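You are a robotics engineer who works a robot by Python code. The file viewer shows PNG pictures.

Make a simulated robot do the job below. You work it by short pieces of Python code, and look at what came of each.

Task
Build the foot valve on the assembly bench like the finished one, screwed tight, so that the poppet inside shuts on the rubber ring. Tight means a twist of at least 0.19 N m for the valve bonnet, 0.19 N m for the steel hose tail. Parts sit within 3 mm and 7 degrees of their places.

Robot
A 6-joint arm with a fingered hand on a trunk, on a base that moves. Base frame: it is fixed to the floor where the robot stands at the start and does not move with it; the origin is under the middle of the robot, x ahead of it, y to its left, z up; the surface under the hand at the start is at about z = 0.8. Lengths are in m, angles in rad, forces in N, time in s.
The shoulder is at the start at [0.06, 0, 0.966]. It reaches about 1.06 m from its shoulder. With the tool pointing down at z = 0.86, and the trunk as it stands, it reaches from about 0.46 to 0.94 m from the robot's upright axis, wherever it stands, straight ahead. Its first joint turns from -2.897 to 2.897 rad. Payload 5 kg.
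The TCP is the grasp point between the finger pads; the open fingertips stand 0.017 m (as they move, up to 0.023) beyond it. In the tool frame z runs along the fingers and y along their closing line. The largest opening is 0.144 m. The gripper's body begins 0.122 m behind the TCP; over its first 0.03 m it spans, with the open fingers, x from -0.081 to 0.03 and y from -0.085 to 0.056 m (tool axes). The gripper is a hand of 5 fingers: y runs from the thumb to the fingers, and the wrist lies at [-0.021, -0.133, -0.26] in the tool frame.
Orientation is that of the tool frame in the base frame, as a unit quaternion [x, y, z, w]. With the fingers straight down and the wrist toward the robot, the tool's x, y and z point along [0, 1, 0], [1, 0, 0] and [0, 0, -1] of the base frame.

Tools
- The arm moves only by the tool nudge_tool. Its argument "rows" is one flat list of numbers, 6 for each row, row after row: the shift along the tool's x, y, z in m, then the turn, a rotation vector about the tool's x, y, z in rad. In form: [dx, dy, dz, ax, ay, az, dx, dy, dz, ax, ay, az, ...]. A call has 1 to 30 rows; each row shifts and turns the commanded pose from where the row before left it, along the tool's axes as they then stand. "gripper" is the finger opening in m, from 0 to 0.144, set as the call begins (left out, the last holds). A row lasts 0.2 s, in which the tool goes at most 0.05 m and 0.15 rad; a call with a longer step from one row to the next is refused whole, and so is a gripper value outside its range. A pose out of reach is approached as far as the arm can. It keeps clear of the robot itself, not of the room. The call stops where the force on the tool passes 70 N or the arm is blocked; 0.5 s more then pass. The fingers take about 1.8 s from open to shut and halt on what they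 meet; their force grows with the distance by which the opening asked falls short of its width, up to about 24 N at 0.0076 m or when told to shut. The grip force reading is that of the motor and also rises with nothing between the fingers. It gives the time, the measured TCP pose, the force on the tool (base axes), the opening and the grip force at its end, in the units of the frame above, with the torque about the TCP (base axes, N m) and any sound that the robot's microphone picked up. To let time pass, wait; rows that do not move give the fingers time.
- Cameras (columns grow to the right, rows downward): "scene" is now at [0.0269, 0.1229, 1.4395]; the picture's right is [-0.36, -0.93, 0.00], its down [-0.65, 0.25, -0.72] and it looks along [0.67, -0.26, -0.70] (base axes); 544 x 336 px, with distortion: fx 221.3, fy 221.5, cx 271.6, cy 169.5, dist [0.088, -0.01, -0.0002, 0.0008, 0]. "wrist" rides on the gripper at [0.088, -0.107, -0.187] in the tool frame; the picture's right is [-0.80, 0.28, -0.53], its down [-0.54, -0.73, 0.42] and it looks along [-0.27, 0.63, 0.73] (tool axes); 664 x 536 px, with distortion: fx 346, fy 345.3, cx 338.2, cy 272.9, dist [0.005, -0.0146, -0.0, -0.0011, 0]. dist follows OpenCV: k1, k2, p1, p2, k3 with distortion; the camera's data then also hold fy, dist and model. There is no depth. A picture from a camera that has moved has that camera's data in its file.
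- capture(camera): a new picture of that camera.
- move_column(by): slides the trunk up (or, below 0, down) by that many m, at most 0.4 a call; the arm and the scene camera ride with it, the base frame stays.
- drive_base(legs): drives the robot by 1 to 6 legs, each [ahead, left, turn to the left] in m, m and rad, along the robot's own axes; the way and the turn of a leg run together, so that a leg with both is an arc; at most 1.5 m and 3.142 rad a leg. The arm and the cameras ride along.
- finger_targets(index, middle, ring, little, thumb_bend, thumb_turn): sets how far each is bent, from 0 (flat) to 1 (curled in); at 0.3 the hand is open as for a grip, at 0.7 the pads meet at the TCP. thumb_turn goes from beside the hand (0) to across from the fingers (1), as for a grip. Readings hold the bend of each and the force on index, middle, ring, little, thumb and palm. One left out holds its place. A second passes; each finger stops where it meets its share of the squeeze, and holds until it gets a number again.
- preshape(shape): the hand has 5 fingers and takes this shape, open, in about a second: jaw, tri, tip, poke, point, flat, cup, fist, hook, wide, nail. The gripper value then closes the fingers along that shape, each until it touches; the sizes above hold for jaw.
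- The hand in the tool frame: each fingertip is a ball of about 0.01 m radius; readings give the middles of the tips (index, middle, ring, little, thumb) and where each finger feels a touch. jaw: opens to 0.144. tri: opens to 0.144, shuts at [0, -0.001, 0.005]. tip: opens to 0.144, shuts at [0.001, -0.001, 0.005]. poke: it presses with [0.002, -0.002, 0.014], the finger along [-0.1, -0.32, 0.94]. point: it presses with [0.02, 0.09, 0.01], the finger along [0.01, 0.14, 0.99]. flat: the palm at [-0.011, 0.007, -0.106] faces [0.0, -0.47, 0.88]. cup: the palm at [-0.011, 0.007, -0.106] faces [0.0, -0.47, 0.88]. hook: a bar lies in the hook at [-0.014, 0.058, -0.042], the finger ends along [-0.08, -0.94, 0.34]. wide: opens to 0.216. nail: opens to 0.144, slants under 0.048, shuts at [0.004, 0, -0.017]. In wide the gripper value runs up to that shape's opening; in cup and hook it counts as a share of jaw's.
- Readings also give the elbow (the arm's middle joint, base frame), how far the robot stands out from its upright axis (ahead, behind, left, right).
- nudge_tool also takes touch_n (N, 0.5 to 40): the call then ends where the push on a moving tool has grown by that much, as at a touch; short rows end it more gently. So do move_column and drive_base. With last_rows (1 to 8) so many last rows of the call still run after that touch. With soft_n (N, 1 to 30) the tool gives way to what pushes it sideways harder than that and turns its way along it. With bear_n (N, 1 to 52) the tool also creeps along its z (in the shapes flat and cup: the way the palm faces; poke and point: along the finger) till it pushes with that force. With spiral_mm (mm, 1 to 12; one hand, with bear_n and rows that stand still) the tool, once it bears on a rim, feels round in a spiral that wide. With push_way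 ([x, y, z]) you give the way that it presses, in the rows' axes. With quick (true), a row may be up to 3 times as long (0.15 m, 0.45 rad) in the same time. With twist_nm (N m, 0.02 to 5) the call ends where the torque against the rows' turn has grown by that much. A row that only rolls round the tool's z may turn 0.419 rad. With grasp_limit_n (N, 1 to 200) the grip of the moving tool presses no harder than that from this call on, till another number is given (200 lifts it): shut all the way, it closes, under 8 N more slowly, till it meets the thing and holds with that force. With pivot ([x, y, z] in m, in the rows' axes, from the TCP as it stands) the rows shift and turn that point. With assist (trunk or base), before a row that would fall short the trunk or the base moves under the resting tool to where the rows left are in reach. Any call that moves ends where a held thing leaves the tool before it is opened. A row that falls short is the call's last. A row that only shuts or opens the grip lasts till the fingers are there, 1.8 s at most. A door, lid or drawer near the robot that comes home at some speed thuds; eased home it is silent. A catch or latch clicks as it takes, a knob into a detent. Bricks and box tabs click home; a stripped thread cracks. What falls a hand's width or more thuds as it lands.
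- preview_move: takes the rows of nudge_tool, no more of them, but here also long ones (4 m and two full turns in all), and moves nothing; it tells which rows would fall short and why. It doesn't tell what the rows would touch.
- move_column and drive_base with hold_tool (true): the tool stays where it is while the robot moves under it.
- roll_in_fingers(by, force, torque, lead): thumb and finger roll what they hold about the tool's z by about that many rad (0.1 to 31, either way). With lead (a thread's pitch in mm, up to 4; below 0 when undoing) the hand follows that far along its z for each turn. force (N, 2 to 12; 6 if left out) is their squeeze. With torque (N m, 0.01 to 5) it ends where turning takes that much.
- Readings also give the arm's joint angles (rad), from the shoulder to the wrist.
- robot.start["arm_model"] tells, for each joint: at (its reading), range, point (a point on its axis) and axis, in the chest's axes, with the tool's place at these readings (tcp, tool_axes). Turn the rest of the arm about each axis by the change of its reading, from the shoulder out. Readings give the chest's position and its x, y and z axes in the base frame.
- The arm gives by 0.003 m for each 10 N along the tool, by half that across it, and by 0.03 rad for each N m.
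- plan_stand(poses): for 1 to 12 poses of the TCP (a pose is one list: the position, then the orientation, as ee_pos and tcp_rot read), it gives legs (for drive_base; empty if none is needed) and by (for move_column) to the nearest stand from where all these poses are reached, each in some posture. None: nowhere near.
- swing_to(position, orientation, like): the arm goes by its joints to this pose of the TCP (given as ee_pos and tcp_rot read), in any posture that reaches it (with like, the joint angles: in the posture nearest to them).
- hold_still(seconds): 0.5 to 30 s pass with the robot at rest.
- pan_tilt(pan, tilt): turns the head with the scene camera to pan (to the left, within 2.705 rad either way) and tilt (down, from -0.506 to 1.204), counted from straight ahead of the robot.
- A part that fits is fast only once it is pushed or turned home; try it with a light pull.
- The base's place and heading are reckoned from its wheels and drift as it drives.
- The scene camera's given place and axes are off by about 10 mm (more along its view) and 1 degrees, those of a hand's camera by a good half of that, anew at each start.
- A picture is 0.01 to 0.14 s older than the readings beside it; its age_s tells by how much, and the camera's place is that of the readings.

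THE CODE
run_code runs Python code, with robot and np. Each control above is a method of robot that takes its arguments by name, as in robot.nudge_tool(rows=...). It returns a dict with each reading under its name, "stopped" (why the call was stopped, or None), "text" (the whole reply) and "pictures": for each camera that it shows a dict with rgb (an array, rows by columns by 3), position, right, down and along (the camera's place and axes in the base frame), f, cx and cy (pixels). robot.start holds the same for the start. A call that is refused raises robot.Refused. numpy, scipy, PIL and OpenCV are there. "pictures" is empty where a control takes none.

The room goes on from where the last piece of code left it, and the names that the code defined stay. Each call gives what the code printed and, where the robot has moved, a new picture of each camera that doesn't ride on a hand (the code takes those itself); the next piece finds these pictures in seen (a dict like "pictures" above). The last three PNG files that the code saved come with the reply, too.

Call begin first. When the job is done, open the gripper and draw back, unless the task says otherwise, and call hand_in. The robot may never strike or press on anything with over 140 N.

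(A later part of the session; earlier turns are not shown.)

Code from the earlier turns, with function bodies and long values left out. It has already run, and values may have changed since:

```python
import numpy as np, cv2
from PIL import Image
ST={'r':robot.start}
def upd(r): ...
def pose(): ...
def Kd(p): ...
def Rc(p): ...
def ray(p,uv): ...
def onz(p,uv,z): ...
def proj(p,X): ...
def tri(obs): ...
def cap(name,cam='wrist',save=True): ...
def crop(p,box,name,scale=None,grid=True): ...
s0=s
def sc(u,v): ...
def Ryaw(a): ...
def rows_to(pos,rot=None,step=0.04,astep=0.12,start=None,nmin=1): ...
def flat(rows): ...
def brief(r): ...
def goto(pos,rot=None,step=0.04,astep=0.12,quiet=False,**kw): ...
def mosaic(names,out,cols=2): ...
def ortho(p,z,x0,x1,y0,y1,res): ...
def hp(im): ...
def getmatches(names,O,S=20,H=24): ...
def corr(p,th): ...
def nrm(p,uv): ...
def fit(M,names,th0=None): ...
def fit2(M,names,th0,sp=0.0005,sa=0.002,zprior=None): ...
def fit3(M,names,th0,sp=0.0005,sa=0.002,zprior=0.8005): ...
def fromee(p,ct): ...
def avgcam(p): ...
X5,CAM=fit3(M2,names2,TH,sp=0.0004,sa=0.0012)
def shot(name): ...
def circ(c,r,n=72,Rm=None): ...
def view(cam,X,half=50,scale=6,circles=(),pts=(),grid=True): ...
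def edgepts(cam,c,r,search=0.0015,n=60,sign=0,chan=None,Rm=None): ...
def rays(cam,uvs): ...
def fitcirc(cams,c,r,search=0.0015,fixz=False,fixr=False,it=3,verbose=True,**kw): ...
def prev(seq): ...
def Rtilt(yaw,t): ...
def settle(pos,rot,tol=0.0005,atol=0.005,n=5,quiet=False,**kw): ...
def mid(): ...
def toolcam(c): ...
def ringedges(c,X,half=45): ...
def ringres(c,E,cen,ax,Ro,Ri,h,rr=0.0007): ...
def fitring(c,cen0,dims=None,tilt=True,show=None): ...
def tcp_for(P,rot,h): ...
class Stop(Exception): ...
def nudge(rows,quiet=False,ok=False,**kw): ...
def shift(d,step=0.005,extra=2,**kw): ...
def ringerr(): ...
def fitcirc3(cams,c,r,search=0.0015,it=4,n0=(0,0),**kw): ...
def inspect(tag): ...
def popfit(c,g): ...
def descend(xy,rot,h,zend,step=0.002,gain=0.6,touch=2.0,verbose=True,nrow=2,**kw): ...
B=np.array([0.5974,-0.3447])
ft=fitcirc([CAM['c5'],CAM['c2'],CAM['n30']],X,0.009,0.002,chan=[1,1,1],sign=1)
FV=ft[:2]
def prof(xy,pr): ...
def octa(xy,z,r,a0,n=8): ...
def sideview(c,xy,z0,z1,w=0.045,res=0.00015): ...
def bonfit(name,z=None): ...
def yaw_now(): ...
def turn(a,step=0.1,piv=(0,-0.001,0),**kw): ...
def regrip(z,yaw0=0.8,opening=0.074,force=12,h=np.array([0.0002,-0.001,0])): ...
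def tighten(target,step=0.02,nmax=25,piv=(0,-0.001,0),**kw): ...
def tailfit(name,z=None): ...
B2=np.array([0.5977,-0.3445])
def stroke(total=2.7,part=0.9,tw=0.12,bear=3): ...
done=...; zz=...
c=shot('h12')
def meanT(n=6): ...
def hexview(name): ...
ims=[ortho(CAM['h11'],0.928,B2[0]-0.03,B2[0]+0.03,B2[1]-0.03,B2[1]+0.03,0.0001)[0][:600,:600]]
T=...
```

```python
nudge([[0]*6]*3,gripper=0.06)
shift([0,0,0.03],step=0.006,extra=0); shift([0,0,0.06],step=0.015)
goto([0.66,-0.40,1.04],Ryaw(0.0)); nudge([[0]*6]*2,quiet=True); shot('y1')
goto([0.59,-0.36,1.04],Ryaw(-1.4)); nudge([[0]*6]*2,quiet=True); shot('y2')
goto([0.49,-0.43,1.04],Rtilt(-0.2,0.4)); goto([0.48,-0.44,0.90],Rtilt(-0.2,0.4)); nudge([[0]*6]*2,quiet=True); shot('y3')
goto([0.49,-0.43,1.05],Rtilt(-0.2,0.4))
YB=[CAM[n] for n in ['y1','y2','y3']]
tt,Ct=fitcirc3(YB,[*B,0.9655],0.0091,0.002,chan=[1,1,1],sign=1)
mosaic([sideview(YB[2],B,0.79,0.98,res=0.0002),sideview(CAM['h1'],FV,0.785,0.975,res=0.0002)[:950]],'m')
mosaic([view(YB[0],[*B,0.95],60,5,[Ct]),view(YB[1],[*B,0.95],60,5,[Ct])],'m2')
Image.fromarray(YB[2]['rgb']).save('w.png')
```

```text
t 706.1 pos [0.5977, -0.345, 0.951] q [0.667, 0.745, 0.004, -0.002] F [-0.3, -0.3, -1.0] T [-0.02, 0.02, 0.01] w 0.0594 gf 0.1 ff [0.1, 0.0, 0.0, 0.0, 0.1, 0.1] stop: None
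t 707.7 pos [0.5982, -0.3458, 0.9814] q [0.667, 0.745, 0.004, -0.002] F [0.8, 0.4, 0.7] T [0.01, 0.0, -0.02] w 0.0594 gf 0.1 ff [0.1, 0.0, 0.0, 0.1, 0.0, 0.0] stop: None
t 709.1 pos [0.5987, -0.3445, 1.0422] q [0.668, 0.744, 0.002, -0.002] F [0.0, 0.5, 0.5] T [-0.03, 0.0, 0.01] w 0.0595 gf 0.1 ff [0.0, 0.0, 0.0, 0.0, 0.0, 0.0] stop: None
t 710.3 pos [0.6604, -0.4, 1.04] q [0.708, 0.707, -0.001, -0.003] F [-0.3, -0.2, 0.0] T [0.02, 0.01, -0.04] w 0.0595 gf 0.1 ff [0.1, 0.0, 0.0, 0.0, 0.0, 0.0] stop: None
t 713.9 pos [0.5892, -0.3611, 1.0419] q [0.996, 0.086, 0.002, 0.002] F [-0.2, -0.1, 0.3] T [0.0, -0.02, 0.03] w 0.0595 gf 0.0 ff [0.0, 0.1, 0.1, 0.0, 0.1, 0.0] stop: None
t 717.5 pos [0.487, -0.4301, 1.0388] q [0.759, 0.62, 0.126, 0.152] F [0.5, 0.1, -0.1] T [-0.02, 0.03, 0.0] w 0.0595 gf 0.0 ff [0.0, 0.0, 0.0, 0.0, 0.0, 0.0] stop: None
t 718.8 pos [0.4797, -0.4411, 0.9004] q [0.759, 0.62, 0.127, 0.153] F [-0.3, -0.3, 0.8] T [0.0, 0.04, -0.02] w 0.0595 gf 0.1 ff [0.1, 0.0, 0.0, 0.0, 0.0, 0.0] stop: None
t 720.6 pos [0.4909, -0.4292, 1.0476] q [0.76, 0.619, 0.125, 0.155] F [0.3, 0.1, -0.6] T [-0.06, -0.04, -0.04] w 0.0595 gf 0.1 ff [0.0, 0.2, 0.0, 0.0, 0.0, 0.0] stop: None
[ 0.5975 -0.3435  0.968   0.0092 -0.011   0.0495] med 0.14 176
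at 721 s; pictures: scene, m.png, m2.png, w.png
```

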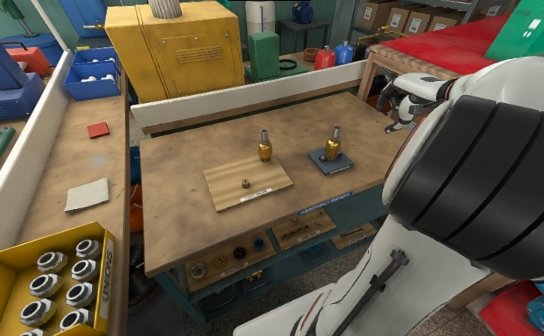

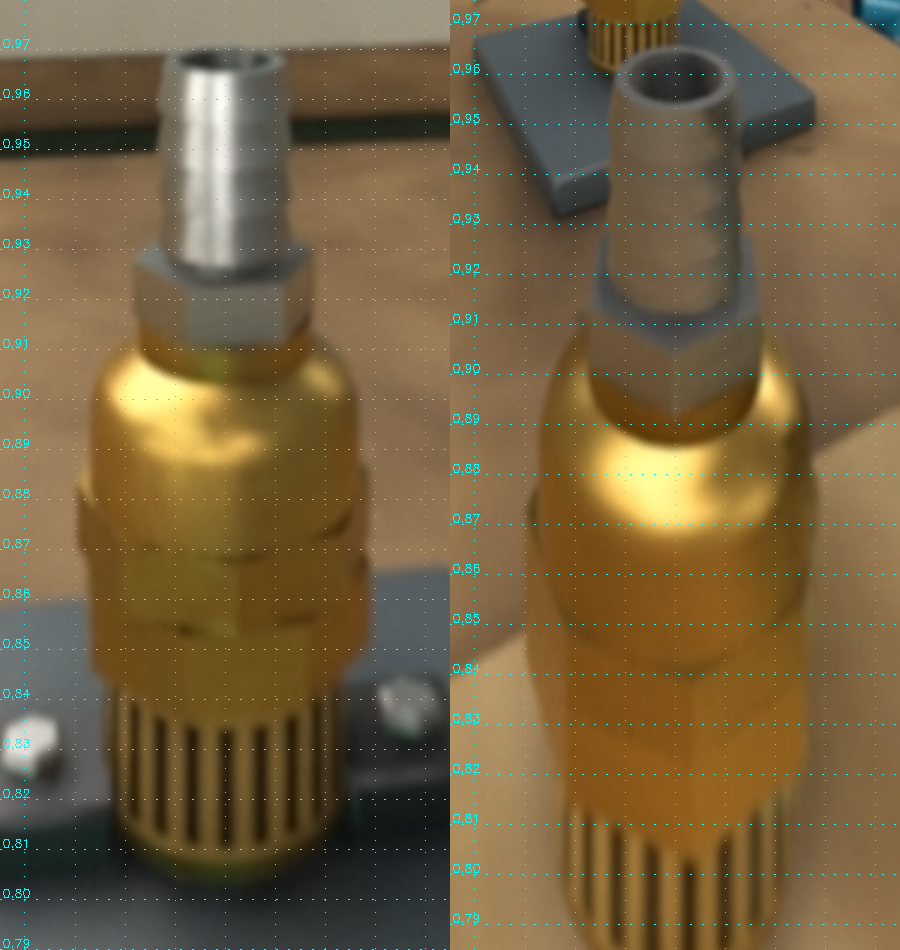

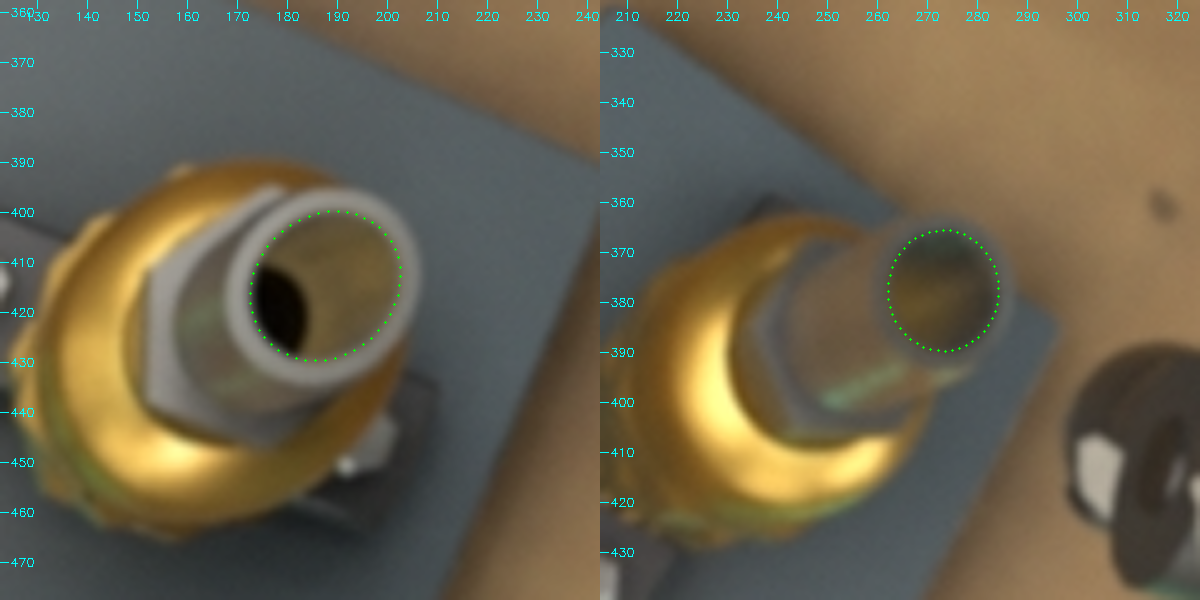

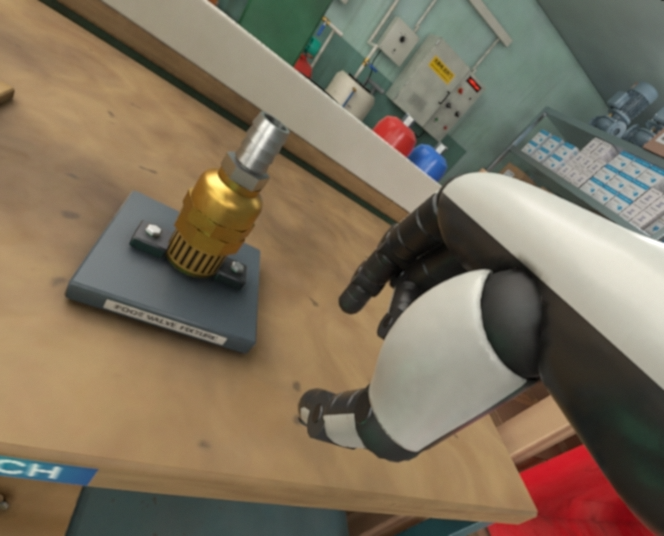

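```python
goto([0.48,-0.40,1.12],Ryaw(-0.2),gripper=0.144)
nudge([[0]*6]*6)
r=upd(robot.hold_still(seconds=2))
c=shot('z0'); Image.fromarray(c['rgb']).save('w.png')
print(fitcirc([c],ft[:3],ft[3],0.002,fixz=True,fixr=True,chan=[1,1,1],sign=1), ft)
s1=robot.capture(camera='scene')['pictures']['scene']
mosaic([crop(s0,(180,110,380,240),None,scale=4,grid=False),crop(s1,(180,110,380,240),None,scale=4,grid=False)],'m')
```

```text
t 721.9 pos [0.4819, -0.3992, 1.1229] q [0.775, 0.632, -0.001, -0.002] F [0.1, 0.1, 0.5] T [-0.02, 0.01, 0.04] w 0.1363 gf 0.0 ff [0.0, 0.0, 0.0, 0.0, 0.1, 0.1] stop: None
t 723.6 pos [0.4821, -0.3991, 1.1228] q [0.774, 0.634, 0.001, 0.0] F [0.7, -0.2, -0.4] T [0.01, 0.01, -0.03] w 0.1363 gf 0.0 ff [0.0, 0.0, 0.1, 0.1, 0.0, 0.1] stop: None
[ 0.693  -0.0892  0.9599  0.0091] med 0.33 62
[ 0.69297895 -0.0892109   0.95989195  0.00910104] [ 0.6927198  -0.08930564  0.95989196  0.00910149]
at 728 s; pictures: scene, w.png, m.png
```

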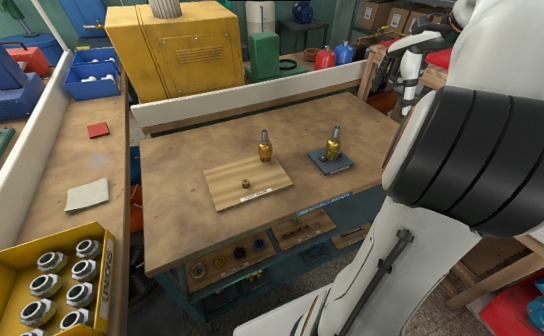

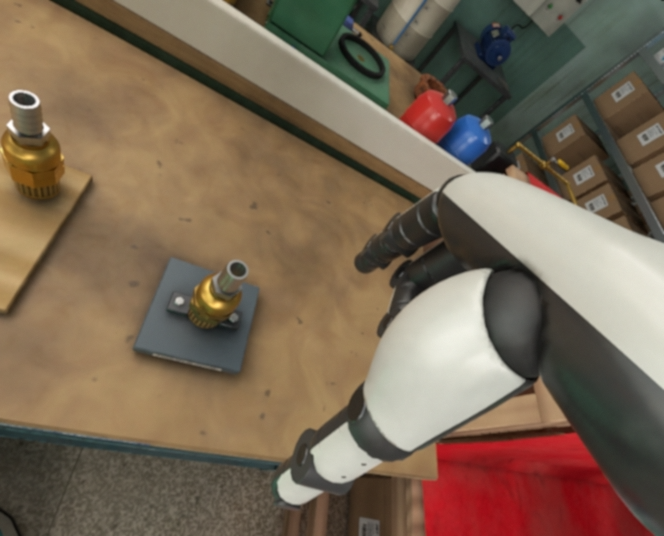

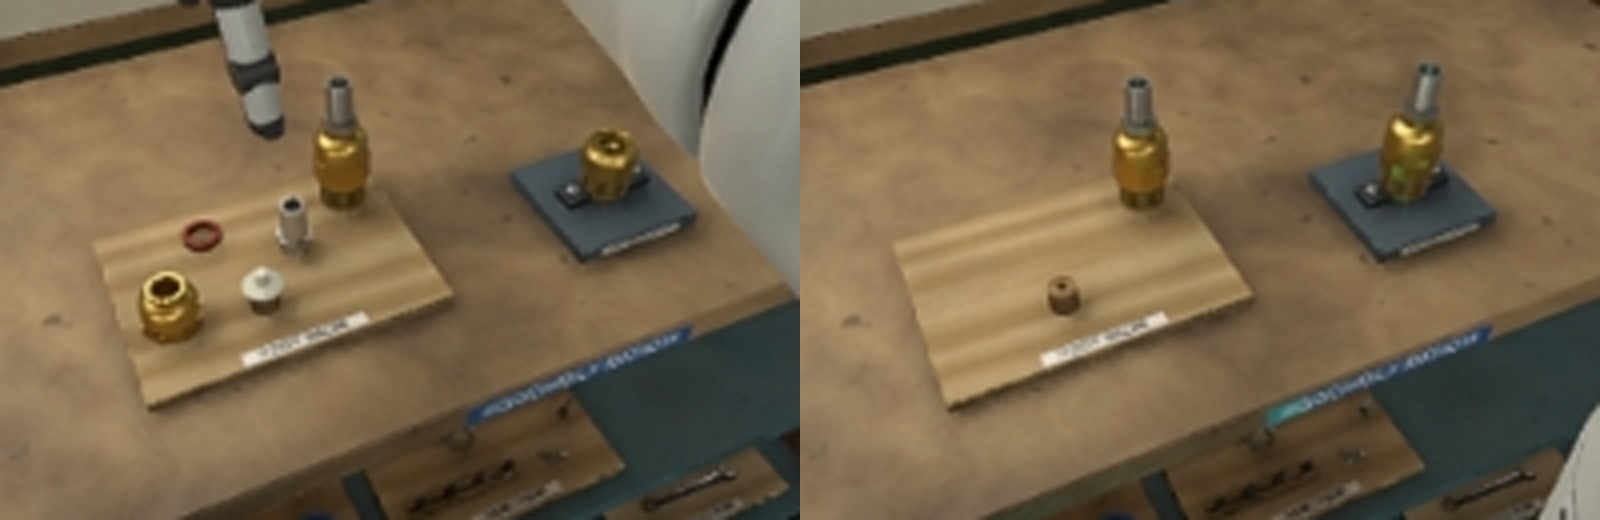

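Request:
hand_in()

```text
Handed in.
```

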